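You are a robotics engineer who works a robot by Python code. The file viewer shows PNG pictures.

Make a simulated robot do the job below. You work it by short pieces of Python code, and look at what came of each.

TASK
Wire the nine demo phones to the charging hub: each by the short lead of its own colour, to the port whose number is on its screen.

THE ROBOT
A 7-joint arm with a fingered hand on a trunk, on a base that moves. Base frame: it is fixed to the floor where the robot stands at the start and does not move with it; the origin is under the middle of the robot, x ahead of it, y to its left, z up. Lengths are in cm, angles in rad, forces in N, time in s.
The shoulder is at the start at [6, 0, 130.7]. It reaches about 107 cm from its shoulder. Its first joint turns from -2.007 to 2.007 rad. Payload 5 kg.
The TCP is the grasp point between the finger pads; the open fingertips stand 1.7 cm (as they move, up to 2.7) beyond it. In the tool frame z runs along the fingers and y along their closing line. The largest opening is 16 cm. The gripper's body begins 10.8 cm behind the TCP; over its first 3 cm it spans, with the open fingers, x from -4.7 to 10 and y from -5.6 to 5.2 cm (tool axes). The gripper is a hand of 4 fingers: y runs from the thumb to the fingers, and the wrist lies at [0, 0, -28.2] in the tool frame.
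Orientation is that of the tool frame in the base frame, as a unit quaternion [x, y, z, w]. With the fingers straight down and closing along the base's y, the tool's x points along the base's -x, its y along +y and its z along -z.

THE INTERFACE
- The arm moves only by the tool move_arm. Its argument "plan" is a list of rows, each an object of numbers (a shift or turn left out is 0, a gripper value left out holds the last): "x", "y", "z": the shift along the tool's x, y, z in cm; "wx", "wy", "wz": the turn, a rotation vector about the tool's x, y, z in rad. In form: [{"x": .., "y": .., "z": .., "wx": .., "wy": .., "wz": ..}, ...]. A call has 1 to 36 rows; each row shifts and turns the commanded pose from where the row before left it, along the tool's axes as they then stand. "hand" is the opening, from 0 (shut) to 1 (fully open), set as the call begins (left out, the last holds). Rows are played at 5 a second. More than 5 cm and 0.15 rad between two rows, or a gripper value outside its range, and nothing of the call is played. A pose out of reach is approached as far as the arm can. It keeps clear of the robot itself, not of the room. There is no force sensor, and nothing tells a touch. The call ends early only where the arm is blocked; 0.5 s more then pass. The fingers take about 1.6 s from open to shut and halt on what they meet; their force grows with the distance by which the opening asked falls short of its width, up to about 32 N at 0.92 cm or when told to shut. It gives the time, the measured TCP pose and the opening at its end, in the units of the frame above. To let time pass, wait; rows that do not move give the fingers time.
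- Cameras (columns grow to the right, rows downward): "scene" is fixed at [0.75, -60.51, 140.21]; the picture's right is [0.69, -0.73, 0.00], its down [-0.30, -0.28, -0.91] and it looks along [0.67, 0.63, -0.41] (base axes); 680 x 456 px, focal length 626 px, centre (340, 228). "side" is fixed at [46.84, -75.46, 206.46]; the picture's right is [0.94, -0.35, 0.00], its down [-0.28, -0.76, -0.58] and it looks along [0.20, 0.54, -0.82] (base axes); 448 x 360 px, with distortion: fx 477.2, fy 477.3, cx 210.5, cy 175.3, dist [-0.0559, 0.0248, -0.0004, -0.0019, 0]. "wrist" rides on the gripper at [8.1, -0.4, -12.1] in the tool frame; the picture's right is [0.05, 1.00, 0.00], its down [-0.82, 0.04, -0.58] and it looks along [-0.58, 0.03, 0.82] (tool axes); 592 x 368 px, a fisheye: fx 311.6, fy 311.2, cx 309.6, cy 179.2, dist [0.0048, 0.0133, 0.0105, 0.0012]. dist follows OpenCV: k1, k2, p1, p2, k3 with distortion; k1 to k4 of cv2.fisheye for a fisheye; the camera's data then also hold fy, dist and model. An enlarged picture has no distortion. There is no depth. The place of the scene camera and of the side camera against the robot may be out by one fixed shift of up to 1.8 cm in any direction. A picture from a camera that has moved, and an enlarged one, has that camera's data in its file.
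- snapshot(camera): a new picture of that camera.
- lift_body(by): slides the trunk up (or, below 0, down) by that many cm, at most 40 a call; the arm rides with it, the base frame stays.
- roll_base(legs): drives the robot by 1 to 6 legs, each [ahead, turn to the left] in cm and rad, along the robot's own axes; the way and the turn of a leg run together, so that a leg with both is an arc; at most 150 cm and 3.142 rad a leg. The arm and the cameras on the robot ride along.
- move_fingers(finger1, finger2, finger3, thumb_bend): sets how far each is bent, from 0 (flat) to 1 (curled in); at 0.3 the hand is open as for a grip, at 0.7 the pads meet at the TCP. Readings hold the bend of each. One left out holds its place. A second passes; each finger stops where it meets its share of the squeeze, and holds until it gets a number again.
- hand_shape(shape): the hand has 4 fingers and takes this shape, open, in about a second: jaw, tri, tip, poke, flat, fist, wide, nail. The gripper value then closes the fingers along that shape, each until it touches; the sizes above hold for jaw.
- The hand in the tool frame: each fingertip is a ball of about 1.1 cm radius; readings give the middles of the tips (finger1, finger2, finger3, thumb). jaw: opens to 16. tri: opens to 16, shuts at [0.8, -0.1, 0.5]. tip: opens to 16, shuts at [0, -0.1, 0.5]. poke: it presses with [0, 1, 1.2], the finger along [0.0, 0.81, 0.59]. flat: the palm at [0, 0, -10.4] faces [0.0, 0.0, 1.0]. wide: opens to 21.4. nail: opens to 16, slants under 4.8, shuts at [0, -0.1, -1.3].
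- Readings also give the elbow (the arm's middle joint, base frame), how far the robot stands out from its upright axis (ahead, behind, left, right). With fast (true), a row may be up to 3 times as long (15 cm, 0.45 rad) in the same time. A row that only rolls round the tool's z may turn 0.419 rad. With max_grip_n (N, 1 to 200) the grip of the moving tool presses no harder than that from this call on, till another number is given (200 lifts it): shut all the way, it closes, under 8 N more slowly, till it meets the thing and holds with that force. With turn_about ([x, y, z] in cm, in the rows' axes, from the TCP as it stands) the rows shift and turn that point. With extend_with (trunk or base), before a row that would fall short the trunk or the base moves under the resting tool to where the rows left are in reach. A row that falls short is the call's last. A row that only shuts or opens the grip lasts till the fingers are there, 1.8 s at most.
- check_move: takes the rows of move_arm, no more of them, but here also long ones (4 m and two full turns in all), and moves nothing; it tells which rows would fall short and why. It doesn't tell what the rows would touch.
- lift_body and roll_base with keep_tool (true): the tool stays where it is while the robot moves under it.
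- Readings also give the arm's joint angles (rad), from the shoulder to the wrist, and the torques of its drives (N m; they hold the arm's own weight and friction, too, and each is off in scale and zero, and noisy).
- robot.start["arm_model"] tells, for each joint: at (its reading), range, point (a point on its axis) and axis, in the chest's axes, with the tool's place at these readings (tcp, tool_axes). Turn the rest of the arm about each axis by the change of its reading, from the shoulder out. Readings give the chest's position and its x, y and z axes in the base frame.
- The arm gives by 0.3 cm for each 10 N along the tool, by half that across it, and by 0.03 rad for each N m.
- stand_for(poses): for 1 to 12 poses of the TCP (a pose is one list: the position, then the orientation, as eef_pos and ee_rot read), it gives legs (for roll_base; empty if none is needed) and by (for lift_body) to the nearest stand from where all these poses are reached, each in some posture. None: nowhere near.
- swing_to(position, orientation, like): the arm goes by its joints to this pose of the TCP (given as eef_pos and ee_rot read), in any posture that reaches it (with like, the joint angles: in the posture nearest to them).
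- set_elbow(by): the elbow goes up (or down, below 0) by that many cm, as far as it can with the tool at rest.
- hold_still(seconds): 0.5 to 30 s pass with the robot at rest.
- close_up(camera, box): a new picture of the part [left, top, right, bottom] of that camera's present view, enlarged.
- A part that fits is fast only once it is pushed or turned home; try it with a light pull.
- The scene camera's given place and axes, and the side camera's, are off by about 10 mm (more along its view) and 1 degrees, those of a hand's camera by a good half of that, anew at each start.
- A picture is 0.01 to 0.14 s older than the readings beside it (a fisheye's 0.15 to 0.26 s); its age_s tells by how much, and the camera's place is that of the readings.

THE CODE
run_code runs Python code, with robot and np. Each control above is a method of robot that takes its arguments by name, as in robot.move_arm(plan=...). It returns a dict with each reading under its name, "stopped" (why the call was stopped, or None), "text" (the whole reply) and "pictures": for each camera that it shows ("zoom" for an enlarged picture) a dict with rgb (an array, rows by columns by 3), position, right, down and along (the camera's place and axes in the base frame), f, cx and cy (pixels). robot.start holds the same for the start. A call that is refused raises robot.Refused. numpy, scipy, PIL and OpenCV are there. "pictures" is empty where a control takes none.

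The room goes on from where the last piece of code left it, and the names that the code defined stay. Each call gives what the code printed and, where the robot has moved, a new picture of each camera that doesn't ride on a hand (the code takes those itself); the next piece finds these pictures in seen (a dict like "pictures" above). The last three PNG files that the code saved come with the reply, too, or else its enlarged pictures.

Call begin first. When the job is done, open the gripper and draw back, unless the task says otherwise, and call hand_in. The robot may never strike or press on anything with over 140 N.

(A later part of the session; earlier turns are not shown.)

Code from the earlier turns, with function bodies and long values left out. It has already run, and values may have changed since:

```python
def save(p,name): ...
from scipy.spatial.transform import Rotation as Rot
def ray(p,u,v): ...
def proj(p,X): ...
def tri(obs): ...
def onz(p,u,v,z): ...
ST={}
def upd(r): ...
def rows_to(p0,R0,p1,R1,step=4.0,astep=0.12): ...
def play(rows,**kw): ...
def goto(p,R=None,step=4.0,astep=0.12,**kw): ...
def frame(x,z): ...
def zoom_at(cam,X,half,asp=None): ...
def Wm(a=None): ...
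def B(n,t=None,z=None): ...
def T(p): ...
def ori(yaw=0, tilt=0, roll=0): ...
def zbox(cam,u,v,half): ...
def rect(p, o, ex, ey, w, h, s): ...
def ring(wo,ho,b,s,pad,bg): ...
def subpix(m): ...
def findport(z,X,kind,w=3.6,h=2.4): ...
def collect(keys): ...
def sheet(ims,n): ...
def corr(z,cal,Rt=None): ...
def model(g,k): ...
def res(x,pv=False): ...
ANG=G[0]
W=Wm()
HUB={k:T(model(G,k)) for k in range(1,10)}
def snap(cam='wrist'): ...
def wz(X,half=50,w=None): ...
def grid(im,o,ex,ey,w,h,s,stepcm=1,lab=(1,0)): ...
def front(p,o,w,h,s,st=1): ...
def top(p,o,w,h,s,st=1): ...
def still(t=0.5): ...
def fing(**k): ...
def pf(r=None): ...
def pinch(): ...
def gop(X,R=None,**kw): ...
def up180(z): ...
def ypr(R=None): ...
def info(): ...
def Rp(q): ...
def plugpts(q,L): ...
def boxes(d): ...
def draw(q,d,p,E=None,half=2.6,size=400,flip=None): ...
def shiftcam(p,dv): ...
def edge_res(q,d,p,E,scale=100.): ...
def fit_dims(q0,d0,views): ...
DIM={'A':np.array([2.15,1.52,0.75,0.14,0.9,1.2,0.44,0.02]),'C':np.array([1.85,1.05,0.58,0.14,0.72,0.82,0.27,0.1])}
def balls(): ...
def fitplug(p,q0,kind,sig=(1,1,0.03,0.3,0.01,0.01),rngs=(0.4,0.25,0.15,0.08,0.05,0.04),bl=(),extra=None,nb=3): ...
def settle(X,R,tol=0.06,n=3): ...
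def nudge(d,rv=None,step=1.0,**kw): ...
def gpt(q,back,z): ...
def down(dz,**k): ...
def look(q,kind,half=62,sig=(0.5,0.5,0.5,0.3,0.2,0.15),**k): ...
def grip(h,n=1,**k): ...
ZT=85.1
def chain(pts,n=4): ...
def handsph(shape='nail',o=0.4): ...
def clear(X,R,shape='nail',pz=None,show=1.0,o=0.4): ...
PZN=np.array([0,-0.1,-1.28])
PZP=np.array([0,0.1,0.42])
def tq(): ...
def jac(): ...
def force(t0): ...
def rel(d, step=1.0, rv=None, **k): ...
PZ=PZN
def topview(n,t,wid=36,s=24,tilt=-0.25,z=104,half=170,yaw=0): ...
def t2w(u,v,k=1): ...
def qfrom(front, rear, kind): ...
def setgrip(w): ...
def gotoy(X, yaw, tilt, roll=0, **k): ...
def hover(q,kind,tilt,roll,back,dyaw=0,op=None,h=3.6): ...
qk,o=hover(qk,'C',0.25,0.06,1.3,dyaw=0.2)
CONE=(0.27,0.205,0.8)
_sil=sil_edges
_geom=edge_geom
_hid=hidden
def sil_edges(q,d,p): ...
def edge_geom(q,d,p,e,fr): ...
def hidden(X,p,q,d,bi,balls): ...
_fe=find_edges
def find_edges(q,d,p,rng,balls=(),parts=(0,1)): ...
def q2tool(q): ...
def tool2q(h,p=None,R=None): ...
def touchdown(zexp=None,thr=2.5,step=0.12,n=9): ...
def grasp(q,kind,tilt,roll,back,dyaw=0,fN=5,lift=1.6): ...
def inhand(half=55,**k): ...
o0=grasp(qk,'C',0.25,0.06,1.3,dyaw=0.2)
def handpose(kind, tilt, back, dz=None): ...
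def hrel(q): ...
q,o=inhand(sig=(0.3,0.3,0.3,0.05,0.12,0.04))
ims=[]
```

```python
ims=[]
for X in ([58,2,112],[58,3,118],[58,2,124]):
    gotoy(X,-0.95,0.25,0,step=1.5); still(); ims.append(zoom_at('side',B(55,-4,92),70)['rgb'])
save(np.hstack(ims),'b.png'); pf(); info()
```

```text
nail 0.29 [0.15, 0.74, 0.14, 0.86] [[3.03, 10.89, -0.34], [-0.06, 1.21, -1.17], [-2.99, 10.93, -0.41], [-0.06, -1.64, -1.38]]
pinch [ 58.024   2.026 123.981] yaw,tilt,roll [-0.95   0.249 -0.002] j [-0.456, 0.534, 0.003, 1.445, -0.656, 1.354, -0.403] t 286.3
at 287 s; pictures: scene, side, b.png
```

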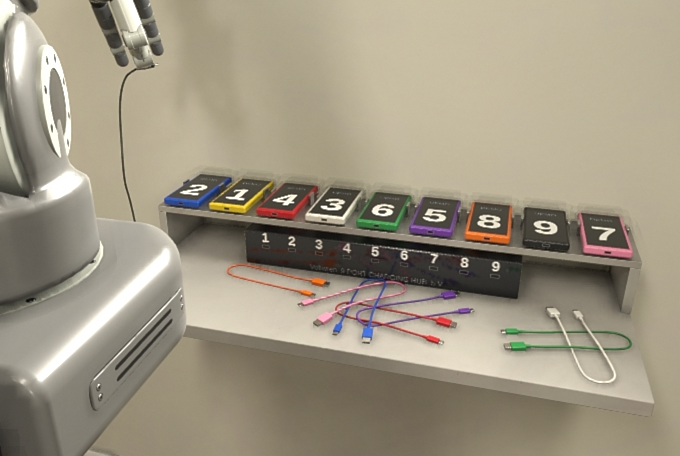

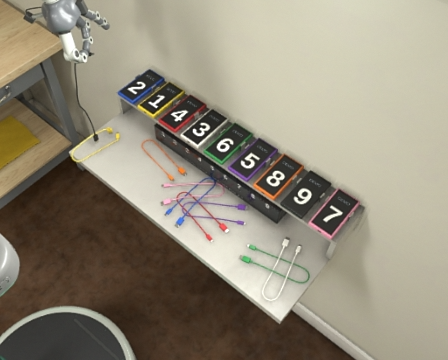

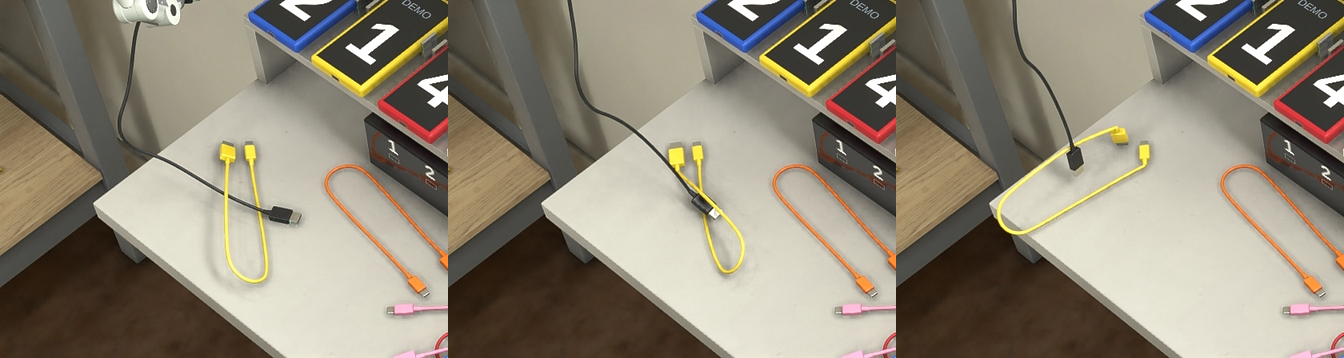

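```python
save(zbox('side',97,143,40),'a.png'); z=wz([54,2,88],70); save(up180(z),'b.png'); save(up180(snap()),'c.png')
```

```text
at 287 s; pictures: a.png, b.png, c.png
```

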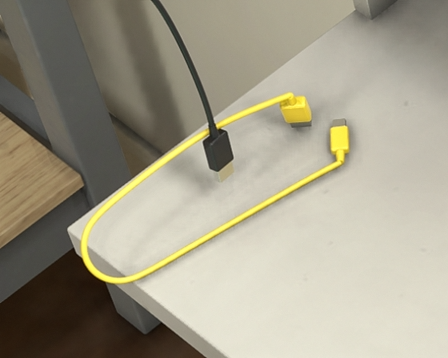

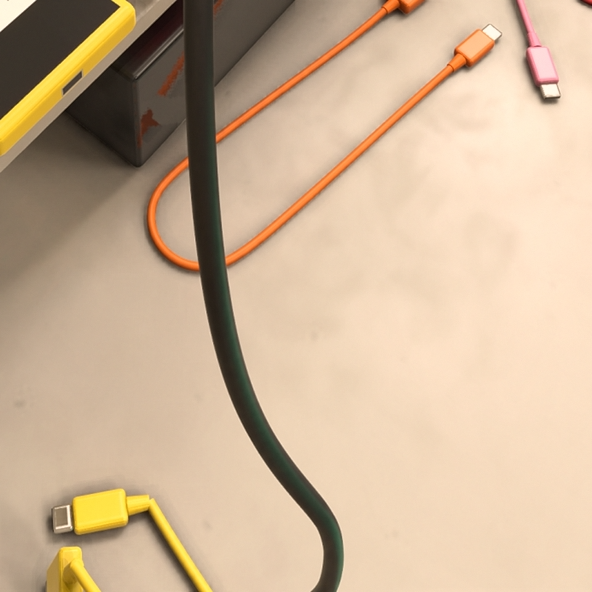

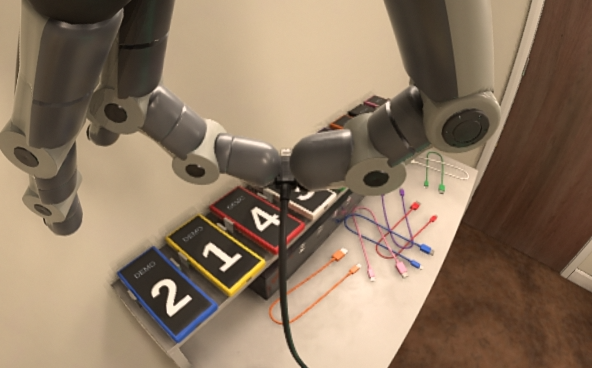

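```python
ims=[]
for X in ([60,-2,123],[60,-7,122.5],[60,-12,123]):
    gotoy(X,-0.95,0.25,0,step=0.8); still(); ims.append(zoom_at('side',B(55,-2,88),55)['rgb'])
save(np.hstack(ims),'b.png'); pf(); info()
```

```text
nail 0.27 [0.15, 0.74, 0.14, 0.86] [[3.02, 10.96, -0.48], [-0.06, 1.21, -1.17], [-2.99, 10.93, -0.41], [0.0, -1.53, -1.4]]
pinch [ 60.229 -12.099 122.981] yaw,tilt,roll [-0.95   0.249 -0.002] j [-0.246, 0.464, -0.031, 1.581, -0.588, 1.199, -0.574] t 294.6
at 295 s; pictures: scene, side, b.png
```

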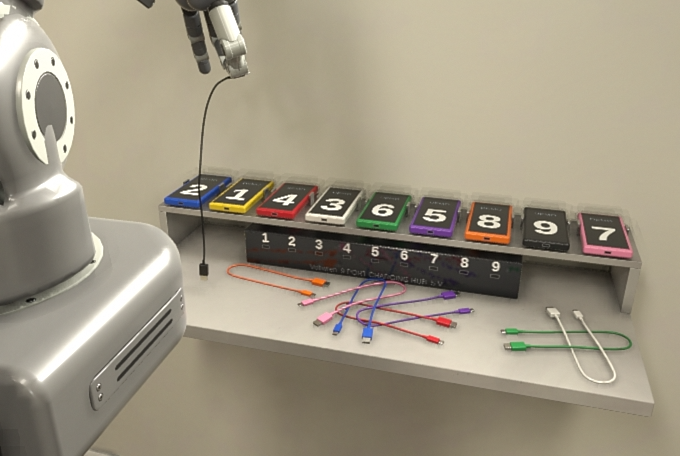

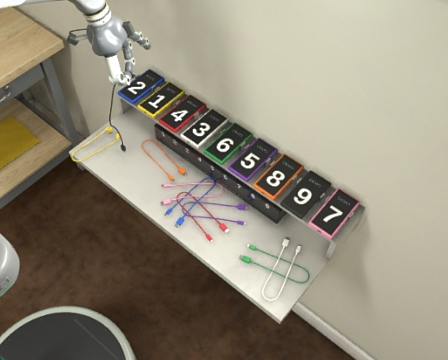

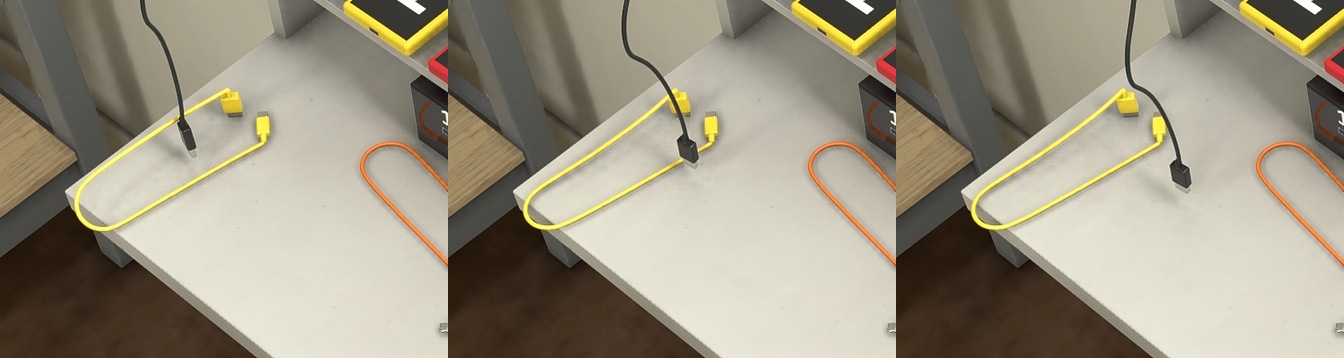

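```python
X,e=tri([(seen['scene'],204,270),(seen['side'],122.5,147)]); print(T(X),e)
for nm,a,b in [('blueA',(367,334),(181,221)),('redA',(443,322),(224,228)),('orangeA',(318,282),(181,171))]:
    X,e=tri([(seen['scene'],*a),(seen['side'],*b)]); print(nm,T(X),e)
ims=[]
gotoy([58,-15,124],-0.95,0.25,0,step=1); still(2)
for X in ([58.5,-18,120],[61,-24,114]):
    gotoy(X,-0.95,0.25,0,step=1); still(); ims.append(zoom_at('scene',B(55,-20,90),130)['rgb'])
save(np.hstack(ims),'b.png')
```

```text
[57.495 -6.646 90.353] [0.14, 0.14]
blueA [ 51.89  -36.566  86.083] [0.03, 0.03]
redA [ 58.323 -47.474  86.107] [0.06, 0.06]
orangeA [ 64.518 -24.801  86.853] [0.12, 0.12]
at 306 s; pictures: scene, side, b.png
```

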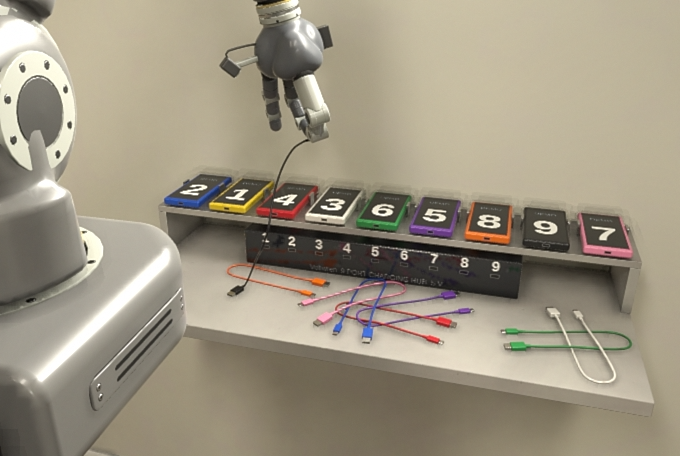

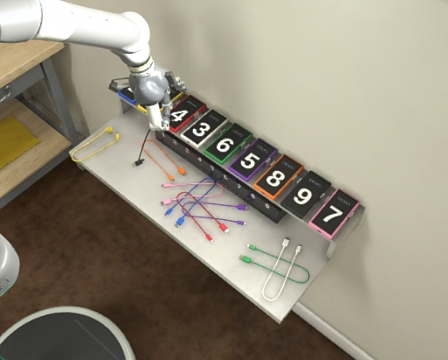

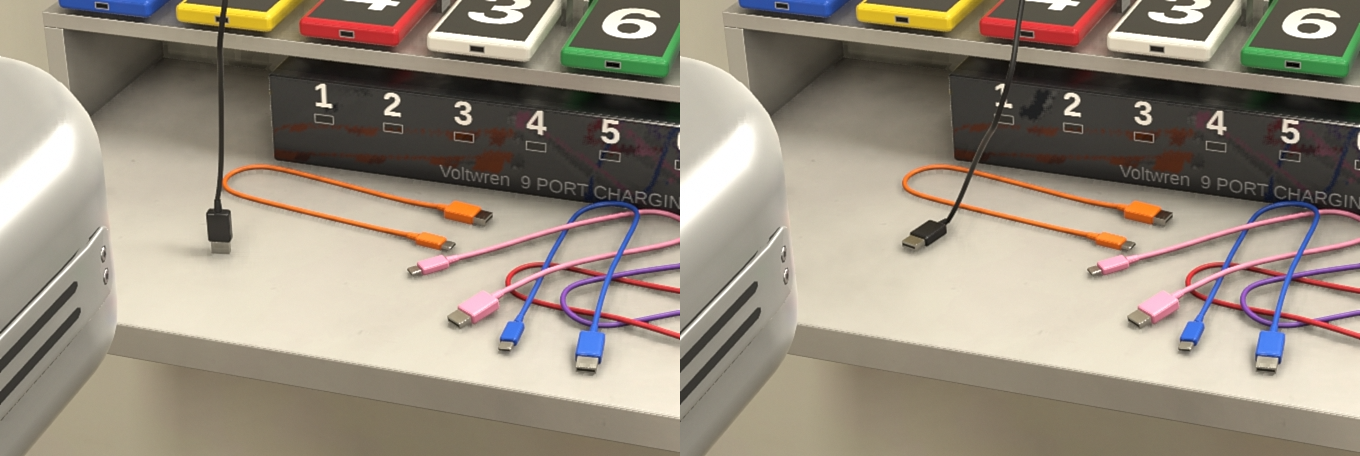

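```python
def safe(X,yaw,tilt,roll=0,m=0.3):
    X0=pinch(); a=ypr(); y0=ST['yaw']
    for s in np.linspace(0.1,1,10):
        c=clear(X0+(np.array(X)-X0)*s,ori(y0+(yaw-y0)*s,a[1]+(tilt-a[1])*s,a[2]+(roll-a[2])*s),show=m)
        if c: raise RuntimeError('path blocked %s at %.1f'%(c,s))
def go(X,yaw=None,tilt=None,roll=0,m=0.3,**k):
    yaw=ST['yaw'] if yaw is None else yaw; tilt=ypr()[1] if tilt is None else tilt
    if m is not None: safe(X,yaw,tilt,roll,m)
    return gotoy(X,yaw,tilt,roll,**k)
ims=[]
for X,y in (([60,-34,106],-1.0),([54,-41,97],-1.2),([51,-42,88.0],-1.4)):
    go(X,y,0.25,0.05,step=1.2); still(); ims.append(zoom_at('side',B(56,-28,88),75)['rgb'])
save(np.hstack(ims),'b.png')
```

```text
at 315 s; pictures: scene, side, b.png
```

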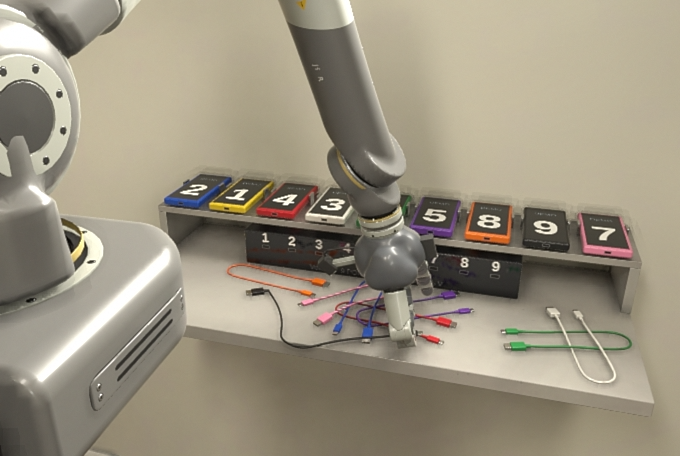

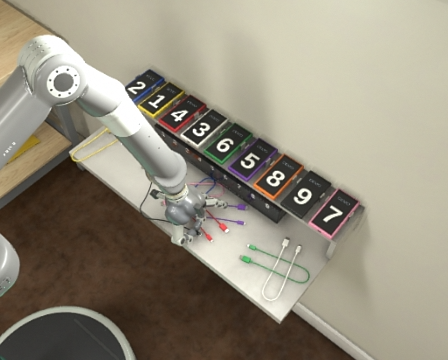

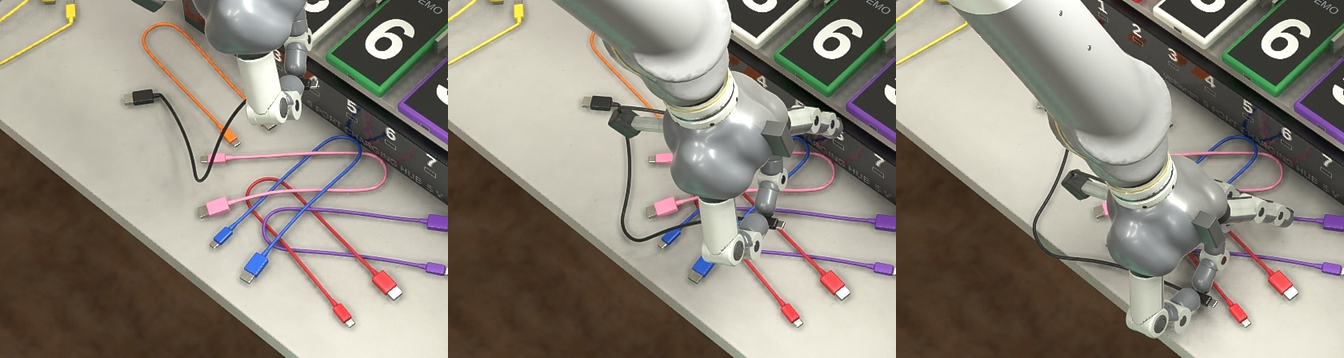

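```python
go([55.5,-44,88.6],-1.2,0.25,0.05,step=1.0); still()
a=zoom_at('scene',B(55,-28,86),130)['rgb']
def release(w=2.2,up=8):
    grip(w/16,max_grip_n=200); pf(); rel([0,0,1.5],0.8); rel([-1,0,up],3)
release()
setgrip(12); b=topview(56,-28,wid=50,s=20,half=200,z=106)
save(a,'a.png'); save(b,'b.png')
```

```text
Traceback (most recent call last):
  File "code45", line 2, in <module>
    go([55.5,-44,88.6],-1.2,0.25,0.05,step=1.0); still()
    ~~^^^^^^^^^^^^^^^^^^^^^^^^^^^^^^^^^^^^^^^^^
  File "code44", line 9, in go
    if m is not None: safe(X,yaw,tilt,roll,m)
                      ~~~~^^^^^^^^^^^^^^^^^^^
  File "code44", line 6, in safe
    if c: raise RuntimeError('path blocked %s at %.1f'%(c,s))
          ^^^^^^^^^^^^^^^^^^^^^^^^^^^^^^^^^^^^^^^^^^^^^^^^^^^
RuntimeError: path blocked [('f3', 'hub', -0.06)] at 1.0
at 315 s; pictures: none, as the robot has not moved
```

```python
go([55,-44,89.0],-0.8,0.25,0.05,step=1.0); still()
a=zoom_at('scene',B(55,-28,86),130)['rgb']
def release(w=2.2,up=8):
    grip(w/16,max_grip_n=200); pf(); rel([0,0,1.5],0.8); rel([-1,0,up],3)
release()
go([55,-36,104],0,0.0); setgrip(14); b=topview(56,-28,wid=50,s=20,half=200,z=106); ST['yaw']=0
save(b,'b.png')
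```

```text
nail 2.13 [0.03, 0.7, 0.03, 0.55] [[2.98, 12.1, -1.15], [-0.01, 2.07, -1.09], [-2.99, 12.22, -1.24], [0.02, -2.39, -1.46]]
at 327 s; pictures: scene, side, b.png
```

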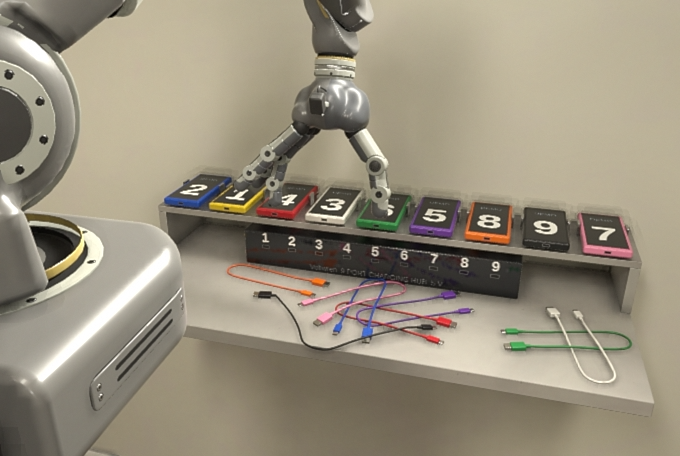

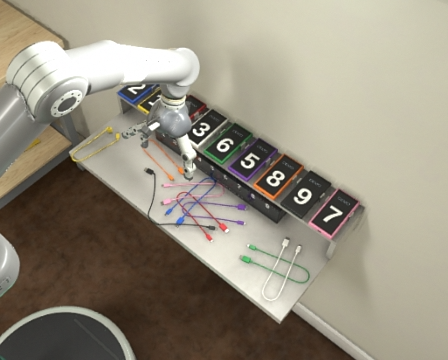

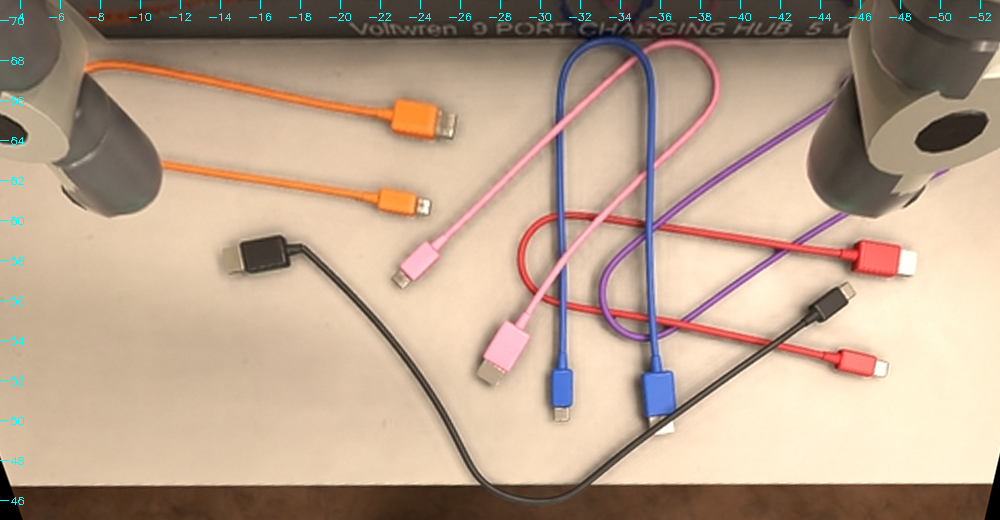

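```python
def basepos():
    b=ST['r']['robot x, y, heading']; return np.r_[T([b[0],b[1],0])[:2],b[2]-ANG]
def base_to(n,t):
    b=basepos(); d=np.array([n,t])-b[:2]; L=np.linalg.norm(d); a=np.arctan2(d[1],d[0])
    if abs(a)>np.pi/2: a=a-np.pi*np.sign(a); L=-L
    r=upd(robot.roll_base(legs=[[0,float(a-b[2])],[float(L),0],[0,float(-a)]],keep_tool=True)); print(r['stopped'],basepos(),r['joint angles'])
go([50,-30,110],0,0.1); print(basepos())
base_to(-2,-33)
r=upd(robot.set_elbow(by=30)); print(r['joint angles'],r['elbow'])
go([55,-60,106],0,-0.1); b=topview(56,-62,wid=34,s=24,half=170,z=105,tilt=-0.25); info(); save(b,'b.png')
z=wz(HUB[9]); print(findport(z,HUB[9],'A')[:2],HUB[9])
```

```text
[ -5.398 -20.923   0.035]
None [ -2.065 -32.849   0.018] [0.476, 0.391, 0.593, 2.166, -0.579, 0.674, -1.328]
[0.244, 0.349, 0.33, 2.168, -0.382, 0.641, -1.482] [35.22, -21.28, 165.86]
pinch [ 56.031 -61.943 104.621] yaw,tilt,roll [ 0.    -0.248  0.003] j [0.579, 0.881, 0.159, 1.374, -0.628, 1.339, -2.26] t 356.7
(array([ 69.221, -53.689,  88.674]), 0.9279265999794006) [ 69.221 -53.783  88.878]
at 357 s; pictures: scene, side, b.png
```

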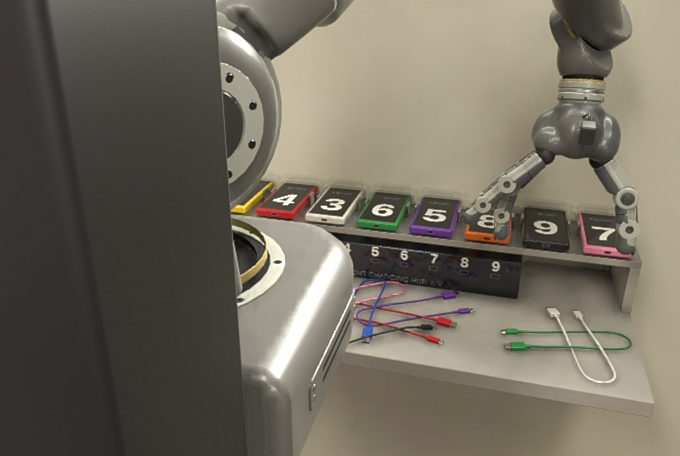

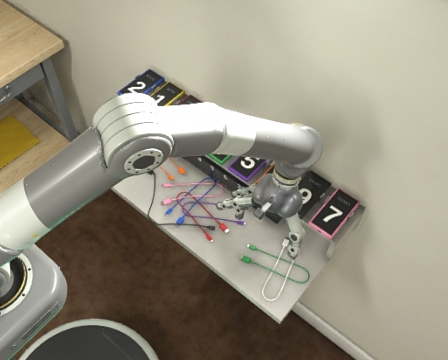

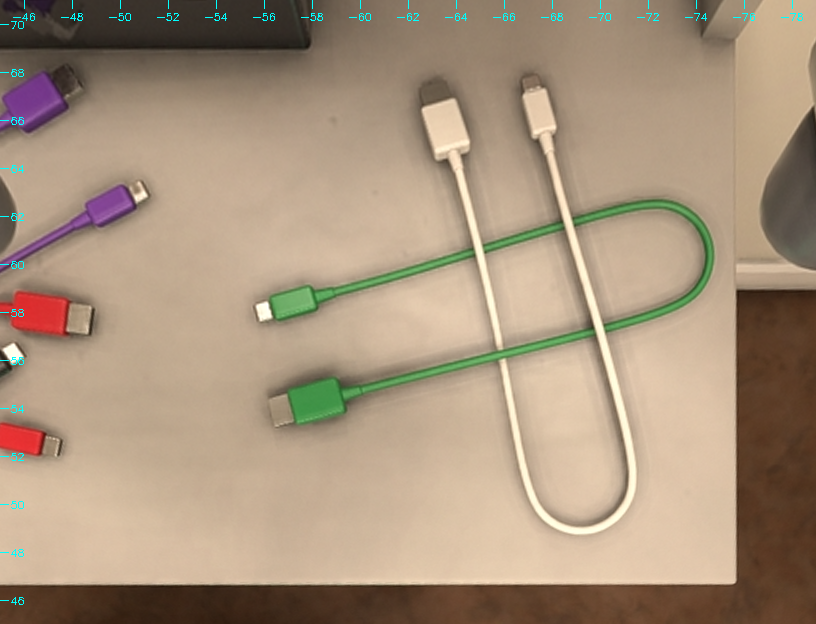

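```python
def pick(q,kind,tilt,roll,back,dyaw=0,fN=5):
    q,o=hover(q,kind,tilt,roll,back,dyaw)
    if o['good']<30 or o['good']<0.7*o['n']: save(o['im'],'a.png'); raise RuntimeError('poor fit')
    o0=grasp(q,kind,tilt,roll,back,dyaw,fN)
    ST['hand']=handpose(kind,tilt,back+0.1)
    q,o2=inhand(sig=(0.3,0.3,0.3,0.05,0.12,0.04)); print(hrel(q))
    return np.hstack([o['im'],o0['im'],o2['im']])
q=qfrom((529,75),(543,138),'C'); print(q)
go([58,-66,98],0.2,0.35)
im=pick(q,'C',0.35,0.07,1.35); save(im,'a.png')
ims=[]
for X in ([60,-66,96],[55,-63,106],[53,-60,112]):
    go(X,0.1,0.25,0,step=1.5); still(); ims.append(zbox('scene',560,330,110)['rgb'][:,80:600])
save(np.hstack(ims),'b.png')
```

```text
[ 67.114 -67.211  85.39    0.219  -0.03    0.   ]
clearance [('f1', 'table', 0.26)]
plug [ 67.249 -67.463  85.526   0.246  -0.069  -0.013] 63 63 0.0028 balls in plug frame [-1.629  2.106  3.067] [-1.809 -1.843  2.914]
plug [ 67.145 -67.45   85.397   0.249  -0.074   0.005] 66 66 0.004 balls in plug frame [-1.287  1.841  1.705] [-1.392 -2.114  1.662]
touch [ 65.737 -67.807  86.421] [0.544 0.138 2.699]
plug [ 67.06  -67.458  85.37    0.246  -0.071   0.005] 65 64 0.0026 balls in plug frame [-1.425  1.934  0.915] [-1.51  -2.021  0.87 ]
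nail 0.24 [0.15, 0.74, 0.15, 0.86] [[3.03, 10.92, -0.39], [0.04, 1.08, -1.06], [-2.98, 10.97, -0.38], [0.0, -1.59, -1.33]]
plug [ 67.197 -67.672  86.723   0.215   0.064   0.062] 27 24 0.006 balls in plug frame [-1.359  1.518  0.871] [-1.323 -1.153  1.132]
in hand: tilt 0.288 yaw -0.028 roll -0.004 pos [-0.975 -0.479  0.144]
at 388 s; pictures: scene, side, a.png, b.png
```

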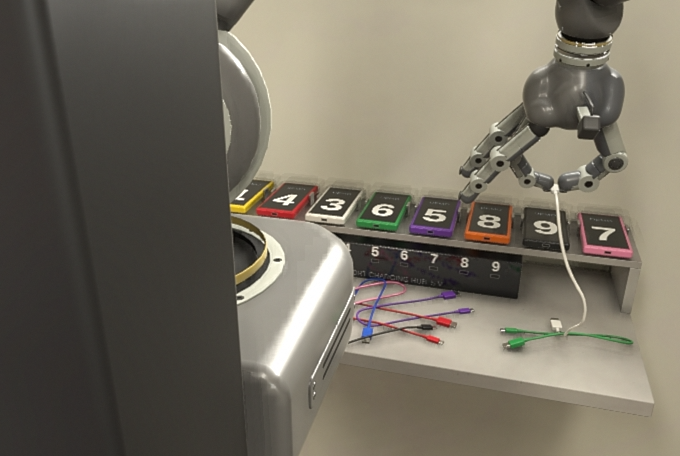

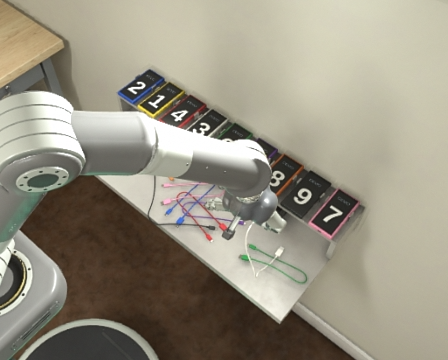

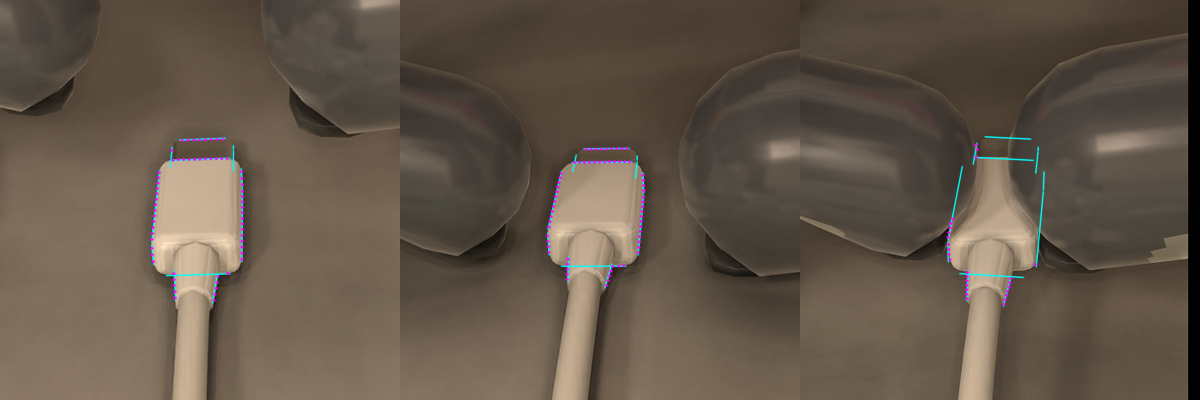

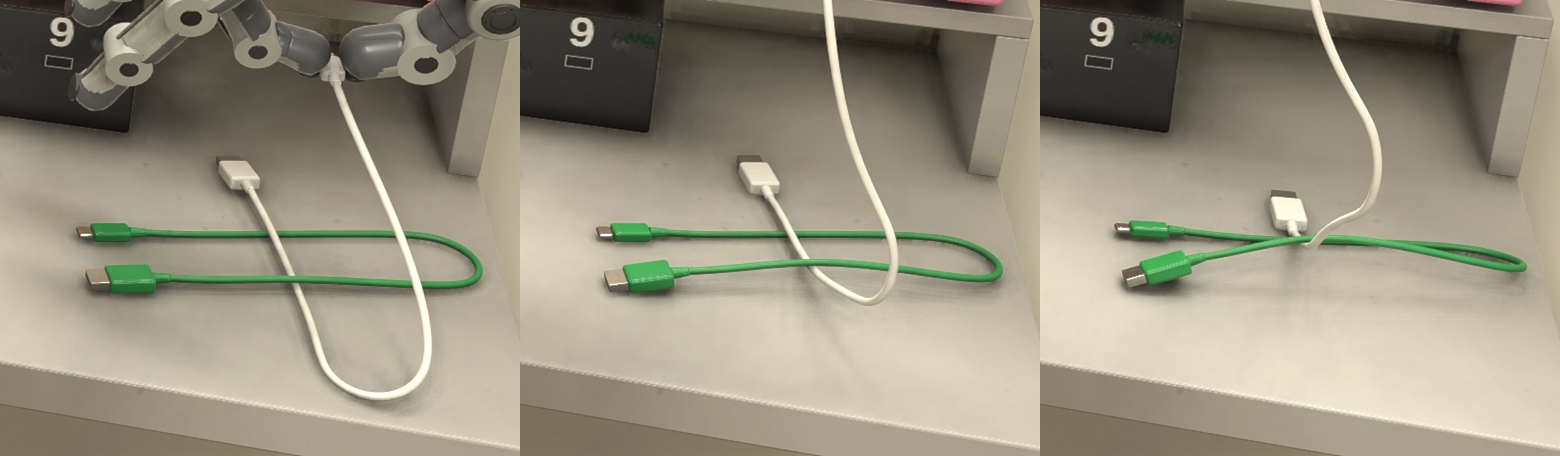

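```python
ims=[]
for X in ([52,-59,116],[51,-58,119.5],[51,-58,123]):
    go(X,0.1,0.25,0,step=0.8); still(); ims.append(zbox('scene',560,320,110)['rgb'][:,80:600])
save(np.hstack(ims),'b.png')
```

```text
at 394 s; pictures: scene, side, b.png
```

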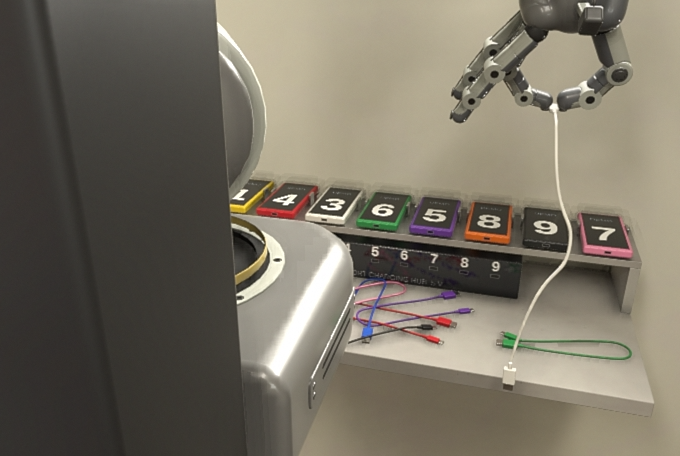

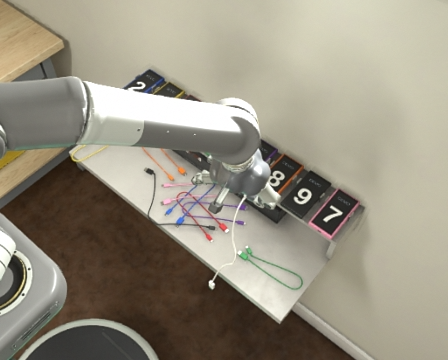

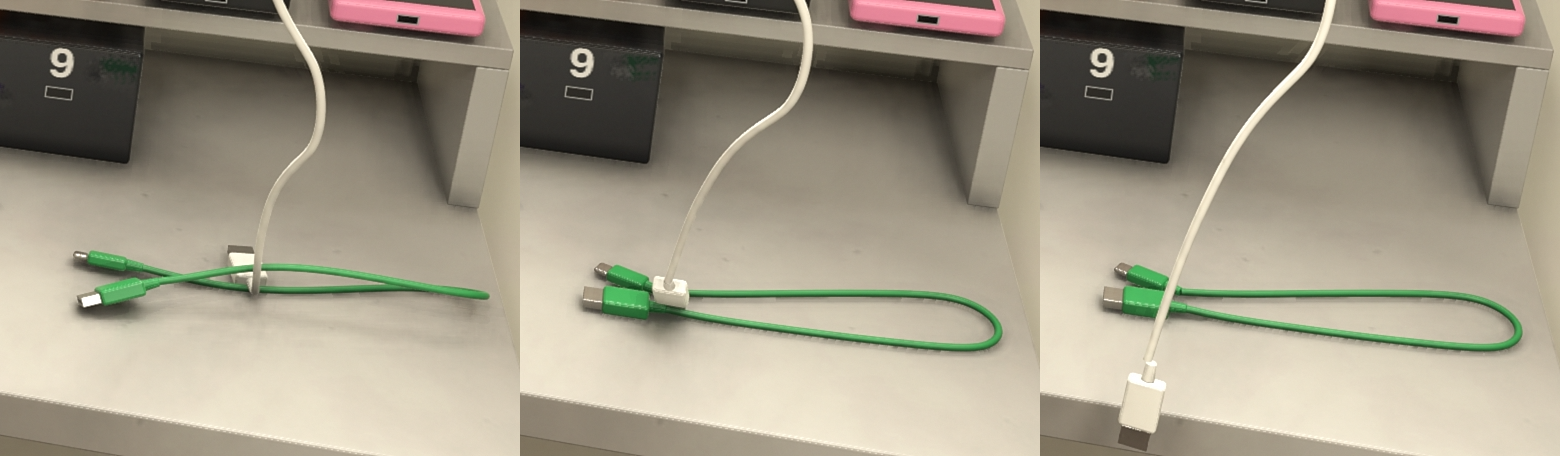

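```python
go([56,-50,128],0,0.25,step=2); go([66,-4,128],0,0.25,step=2); still(2); info()
ims=[zoom_at('side',B(60,-4,95),80)['rgb']]
go([69,-3,124],0,0.25,step=1); still(1.5); ims.append(zoom_at('side',B(60,-4,95),80)['rgb'])
save(np.hstack(ims),'b.png'); save(up180(snap()),'c.png')
```

```text
pinch [ 66.238  -4.219 128.019] yaw,tilt,roll [-0.005  0.253  0.003] j [-0.099, 0.613, 0.574, 1.307, -0.876, 1.325, -1.185] t 406.0
at 410 s; pictures: scene, side, b.png, c.png
```

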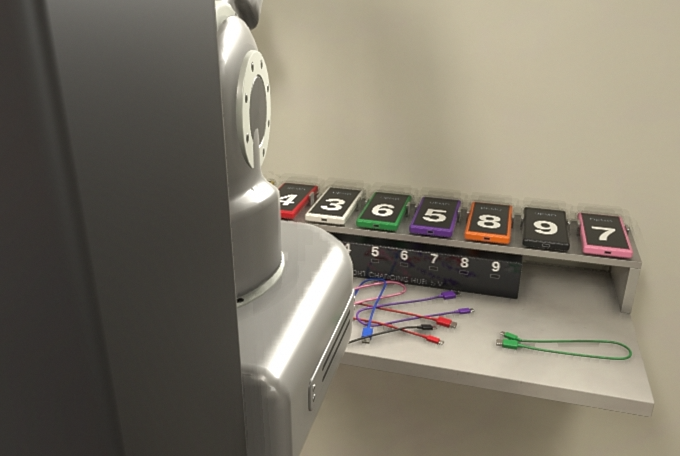

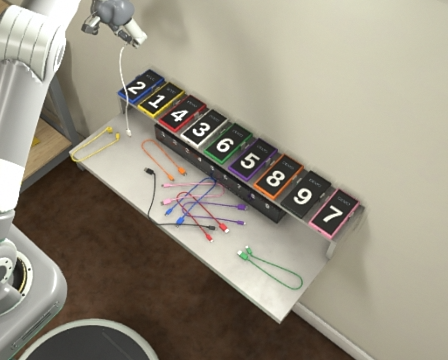

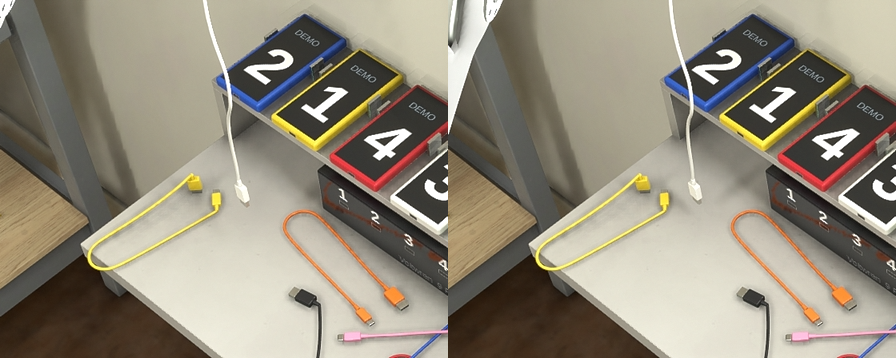

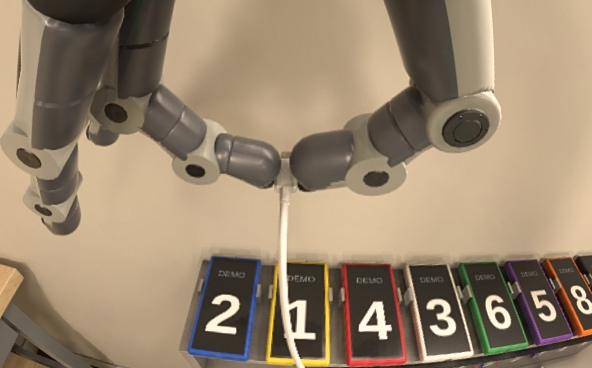

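```python
ims=[]
go([71.5,-3,123],0,0.25,step=1); still(1)
for X in ([70,-3,120],[65,-3,116],[60,-4,108],[59,-7,97]):
    go(X,0,0.25,step=1); still(); ims.append(zoom_at('side',B(58,-4,90),65)['rgb'][:,60:400])
save(np.hstack(ims),'b.png')
```

```text
at 423 s; pictures: scene, side, b.png
```

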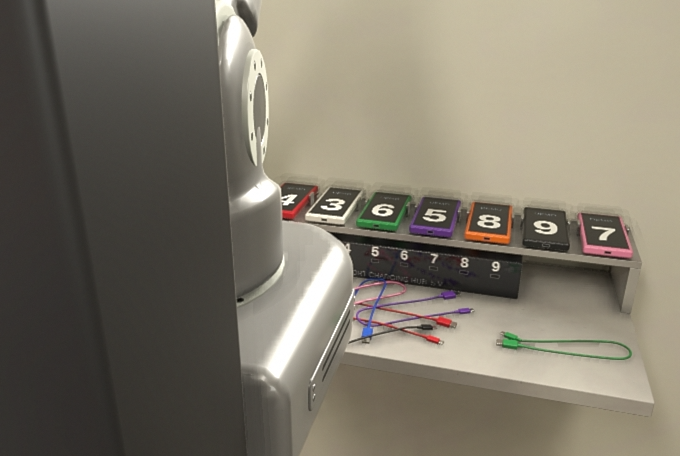

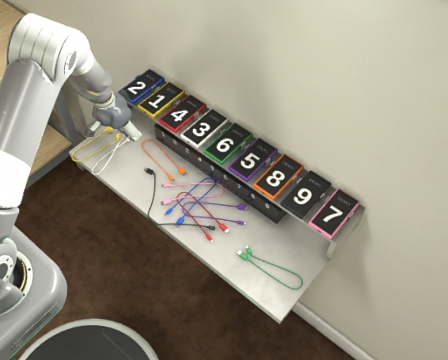

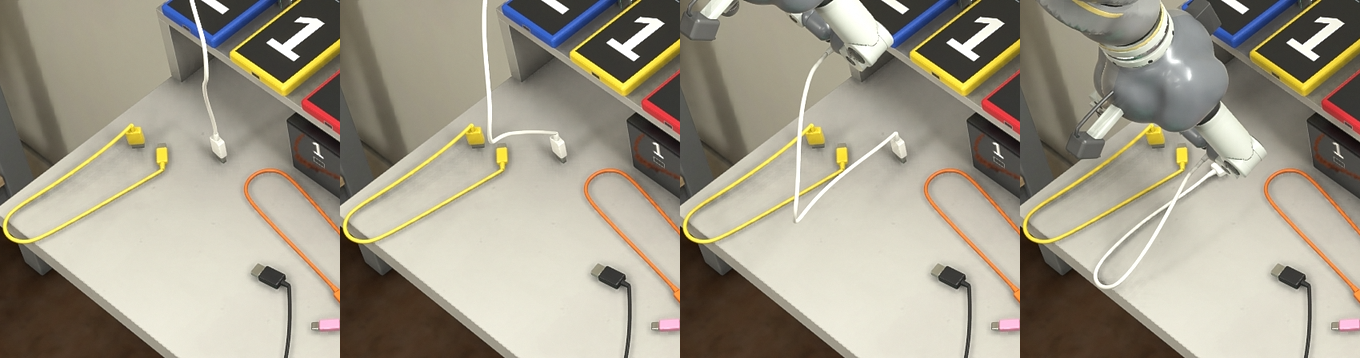

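```python
go([62,-7,91],0,0.25,0.05,step=1); go([62.5,-6,87.4],0,0.25,0.06,step=1,m=0.2); still()
a=up180(snap())
release(); setgrip(14); b=topview(55,-5,wid=34,s=24,half=170,z=105); ST['yaw']=0
save(a,'a.png'); save(b,'b.png')
```

```text
nail 2.1 [0.02, 0.7, 0.01, 0.55] [[2.97, 12.49, -1.53], [0.0, 2.13, -1.08], [-2.95, 12.5, -1.49], [0.1, -2.38, -1.47]]
at 434 s; pictures: scene, side, a.png, b.png
```

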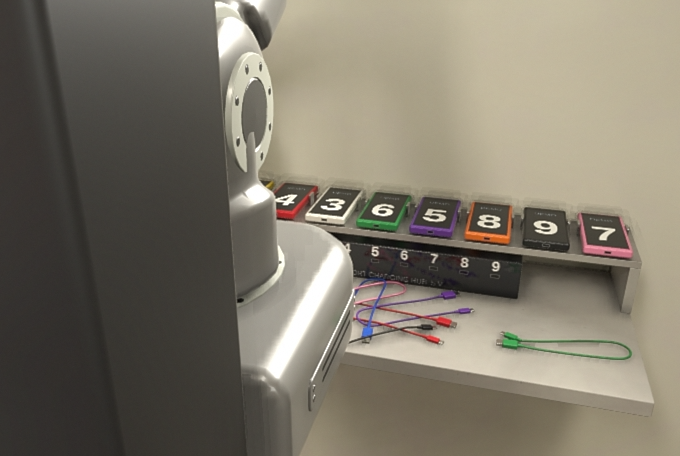

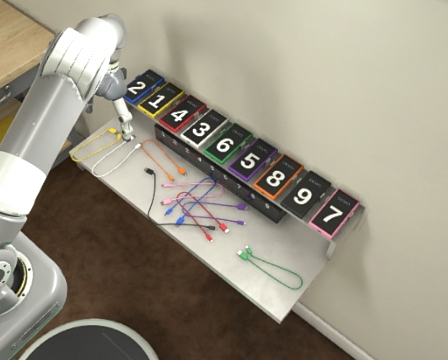

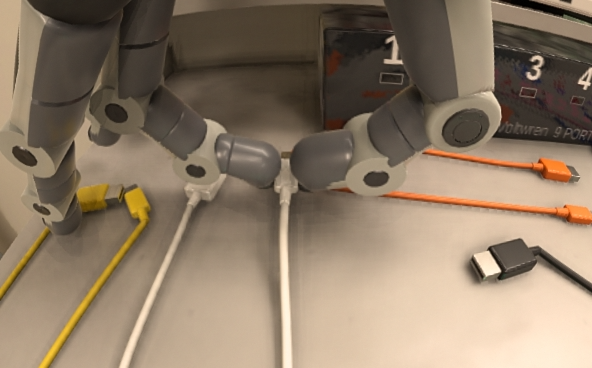

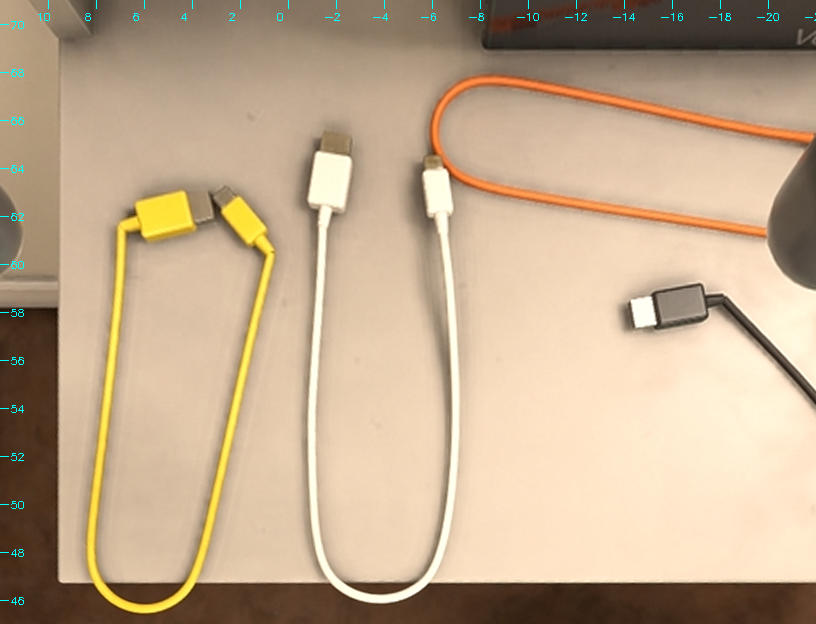

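```python
go([55,-58,105],0,-0.2); b=topview(55,-62,wid=34,s=24,half=170,z=103,tilt=-0.25); save(b,'b.png')
z=wz([57,-57,85.4],50); save(top(z,[56.5,-57.5,85.6],9,7,70),'a.png')
```

```text
at 439 s; pictures: scene, side, b.png, a.png
```

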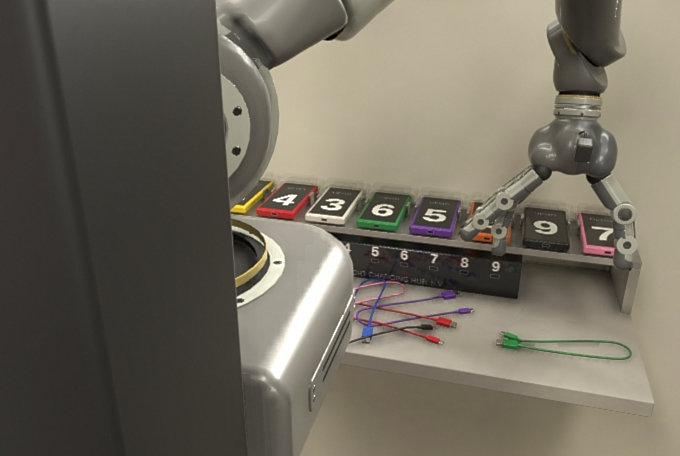

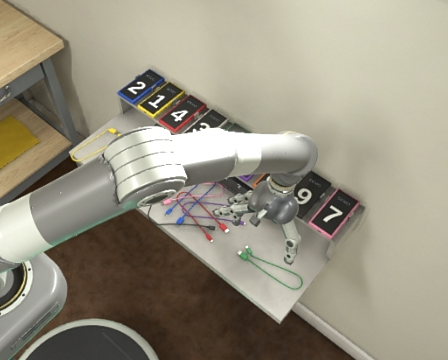

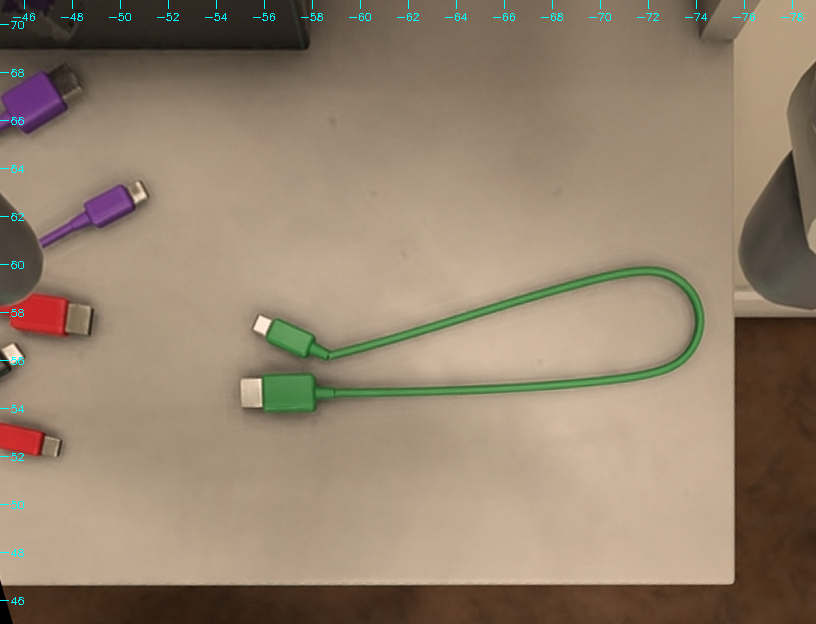

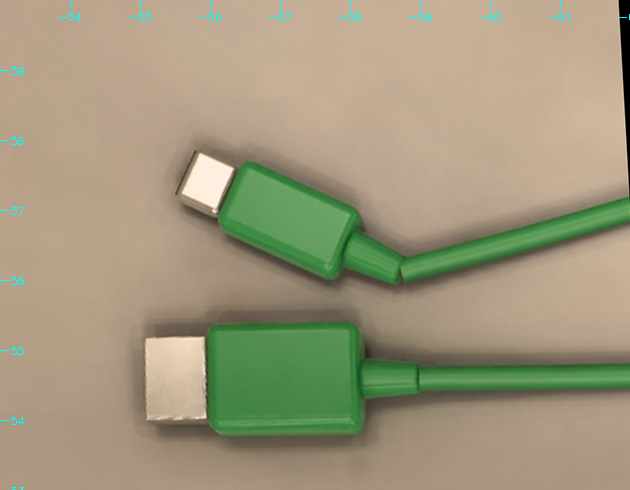

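```python
def shape(s):
    global PZ
    if ST['r']['shape']!=s: upd(robot.hand_shape(shape=s)); still(2)
    PZ=PZP if s=='poke' else PZN; pf()
def safe(X,yaw,tilt,roll=0,m=0.3):
    X0=pinch(); a=ypr(); y0=ST['yaw']; sh='poke' if ST['r']['shape']=='poke' else 'nail'
    for s in np.linspace(0.1,1,10):
        c=clear(X0+(np.array(X)-X0)*s,ori(y0+(yaw-y0)*s,a[1]+(tilt-a[1])*s,a[2]+(roll-a[2])*s),shape=sh,show=m)
        if c: raise RuntimeError('path blocked %s at %.1f'%(c,s))
def sweep(X0,path,yaw,roll=0.35,tilt=0):
    # thumb ball lands at X0 (n,t), nail edge leads along the tool's +y
    go([X0[0],X0[1],92],yaw,tilt,roll); R=ori(yaw,tilt,roll)
    for X in [X0]+list(path):
        c=[x for x in clear([X[0],X[1],86.5],R,'poke',show=0.4) if x[:2]!=('th','table')]
        if c: raise RuntimeError('no room %s'%c)
    settle(np.array([X0[0],X0[1],87.2]),R,tol=0.12,n=2); touchdown(); down(-0.12)
    ims=[up180(wz(pinch(),75))]; X=np.array(X0,float)
    for Y in path:
        rel([Y[0]-X[0],Y[1]-X[1],0],0.5); X=np.array(Y,float)
    still(); ims.append(up180(wz(pinch(),75)))
    y=T(ST['R'][:,1]); rel([-0.9*y[0],-0.9*y[1],0.1],0.5); rel([0,0,7],2)
    return np.hstack(ims)
go([54,-60,104],0,0); shape('poke')
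go([54,-60,104],-4.71,0); info()
im=sweep((56.3,-63.5),[(54,-62),(51.5,-61)],-4.71); save(im,'a.png'); save(zbox('scene',560,340,110),'b.png')
```

```text
poke 0.02 [0.81, 0.81, 0.81, 0.34] [[3.05, 1.4, -3.98], [0.03, 1.37, -3.91], [-3.0, 1.43, -3.89], [0.0, 0.01, 0.37]]
pinch [ 54.023 -60.062 103.849] yaw,tilt,roll [ 1.571 -0.006 -0.006] j [0.133, 0.73, -0.506, 1.724, 0.215, 0.935, 2.054] t 452.8
touch [ 56.383 -63.726  86.26 ] [0.589 0.846 5.536]
at 473 s; pictures: scene, side, a.png, b.png
```

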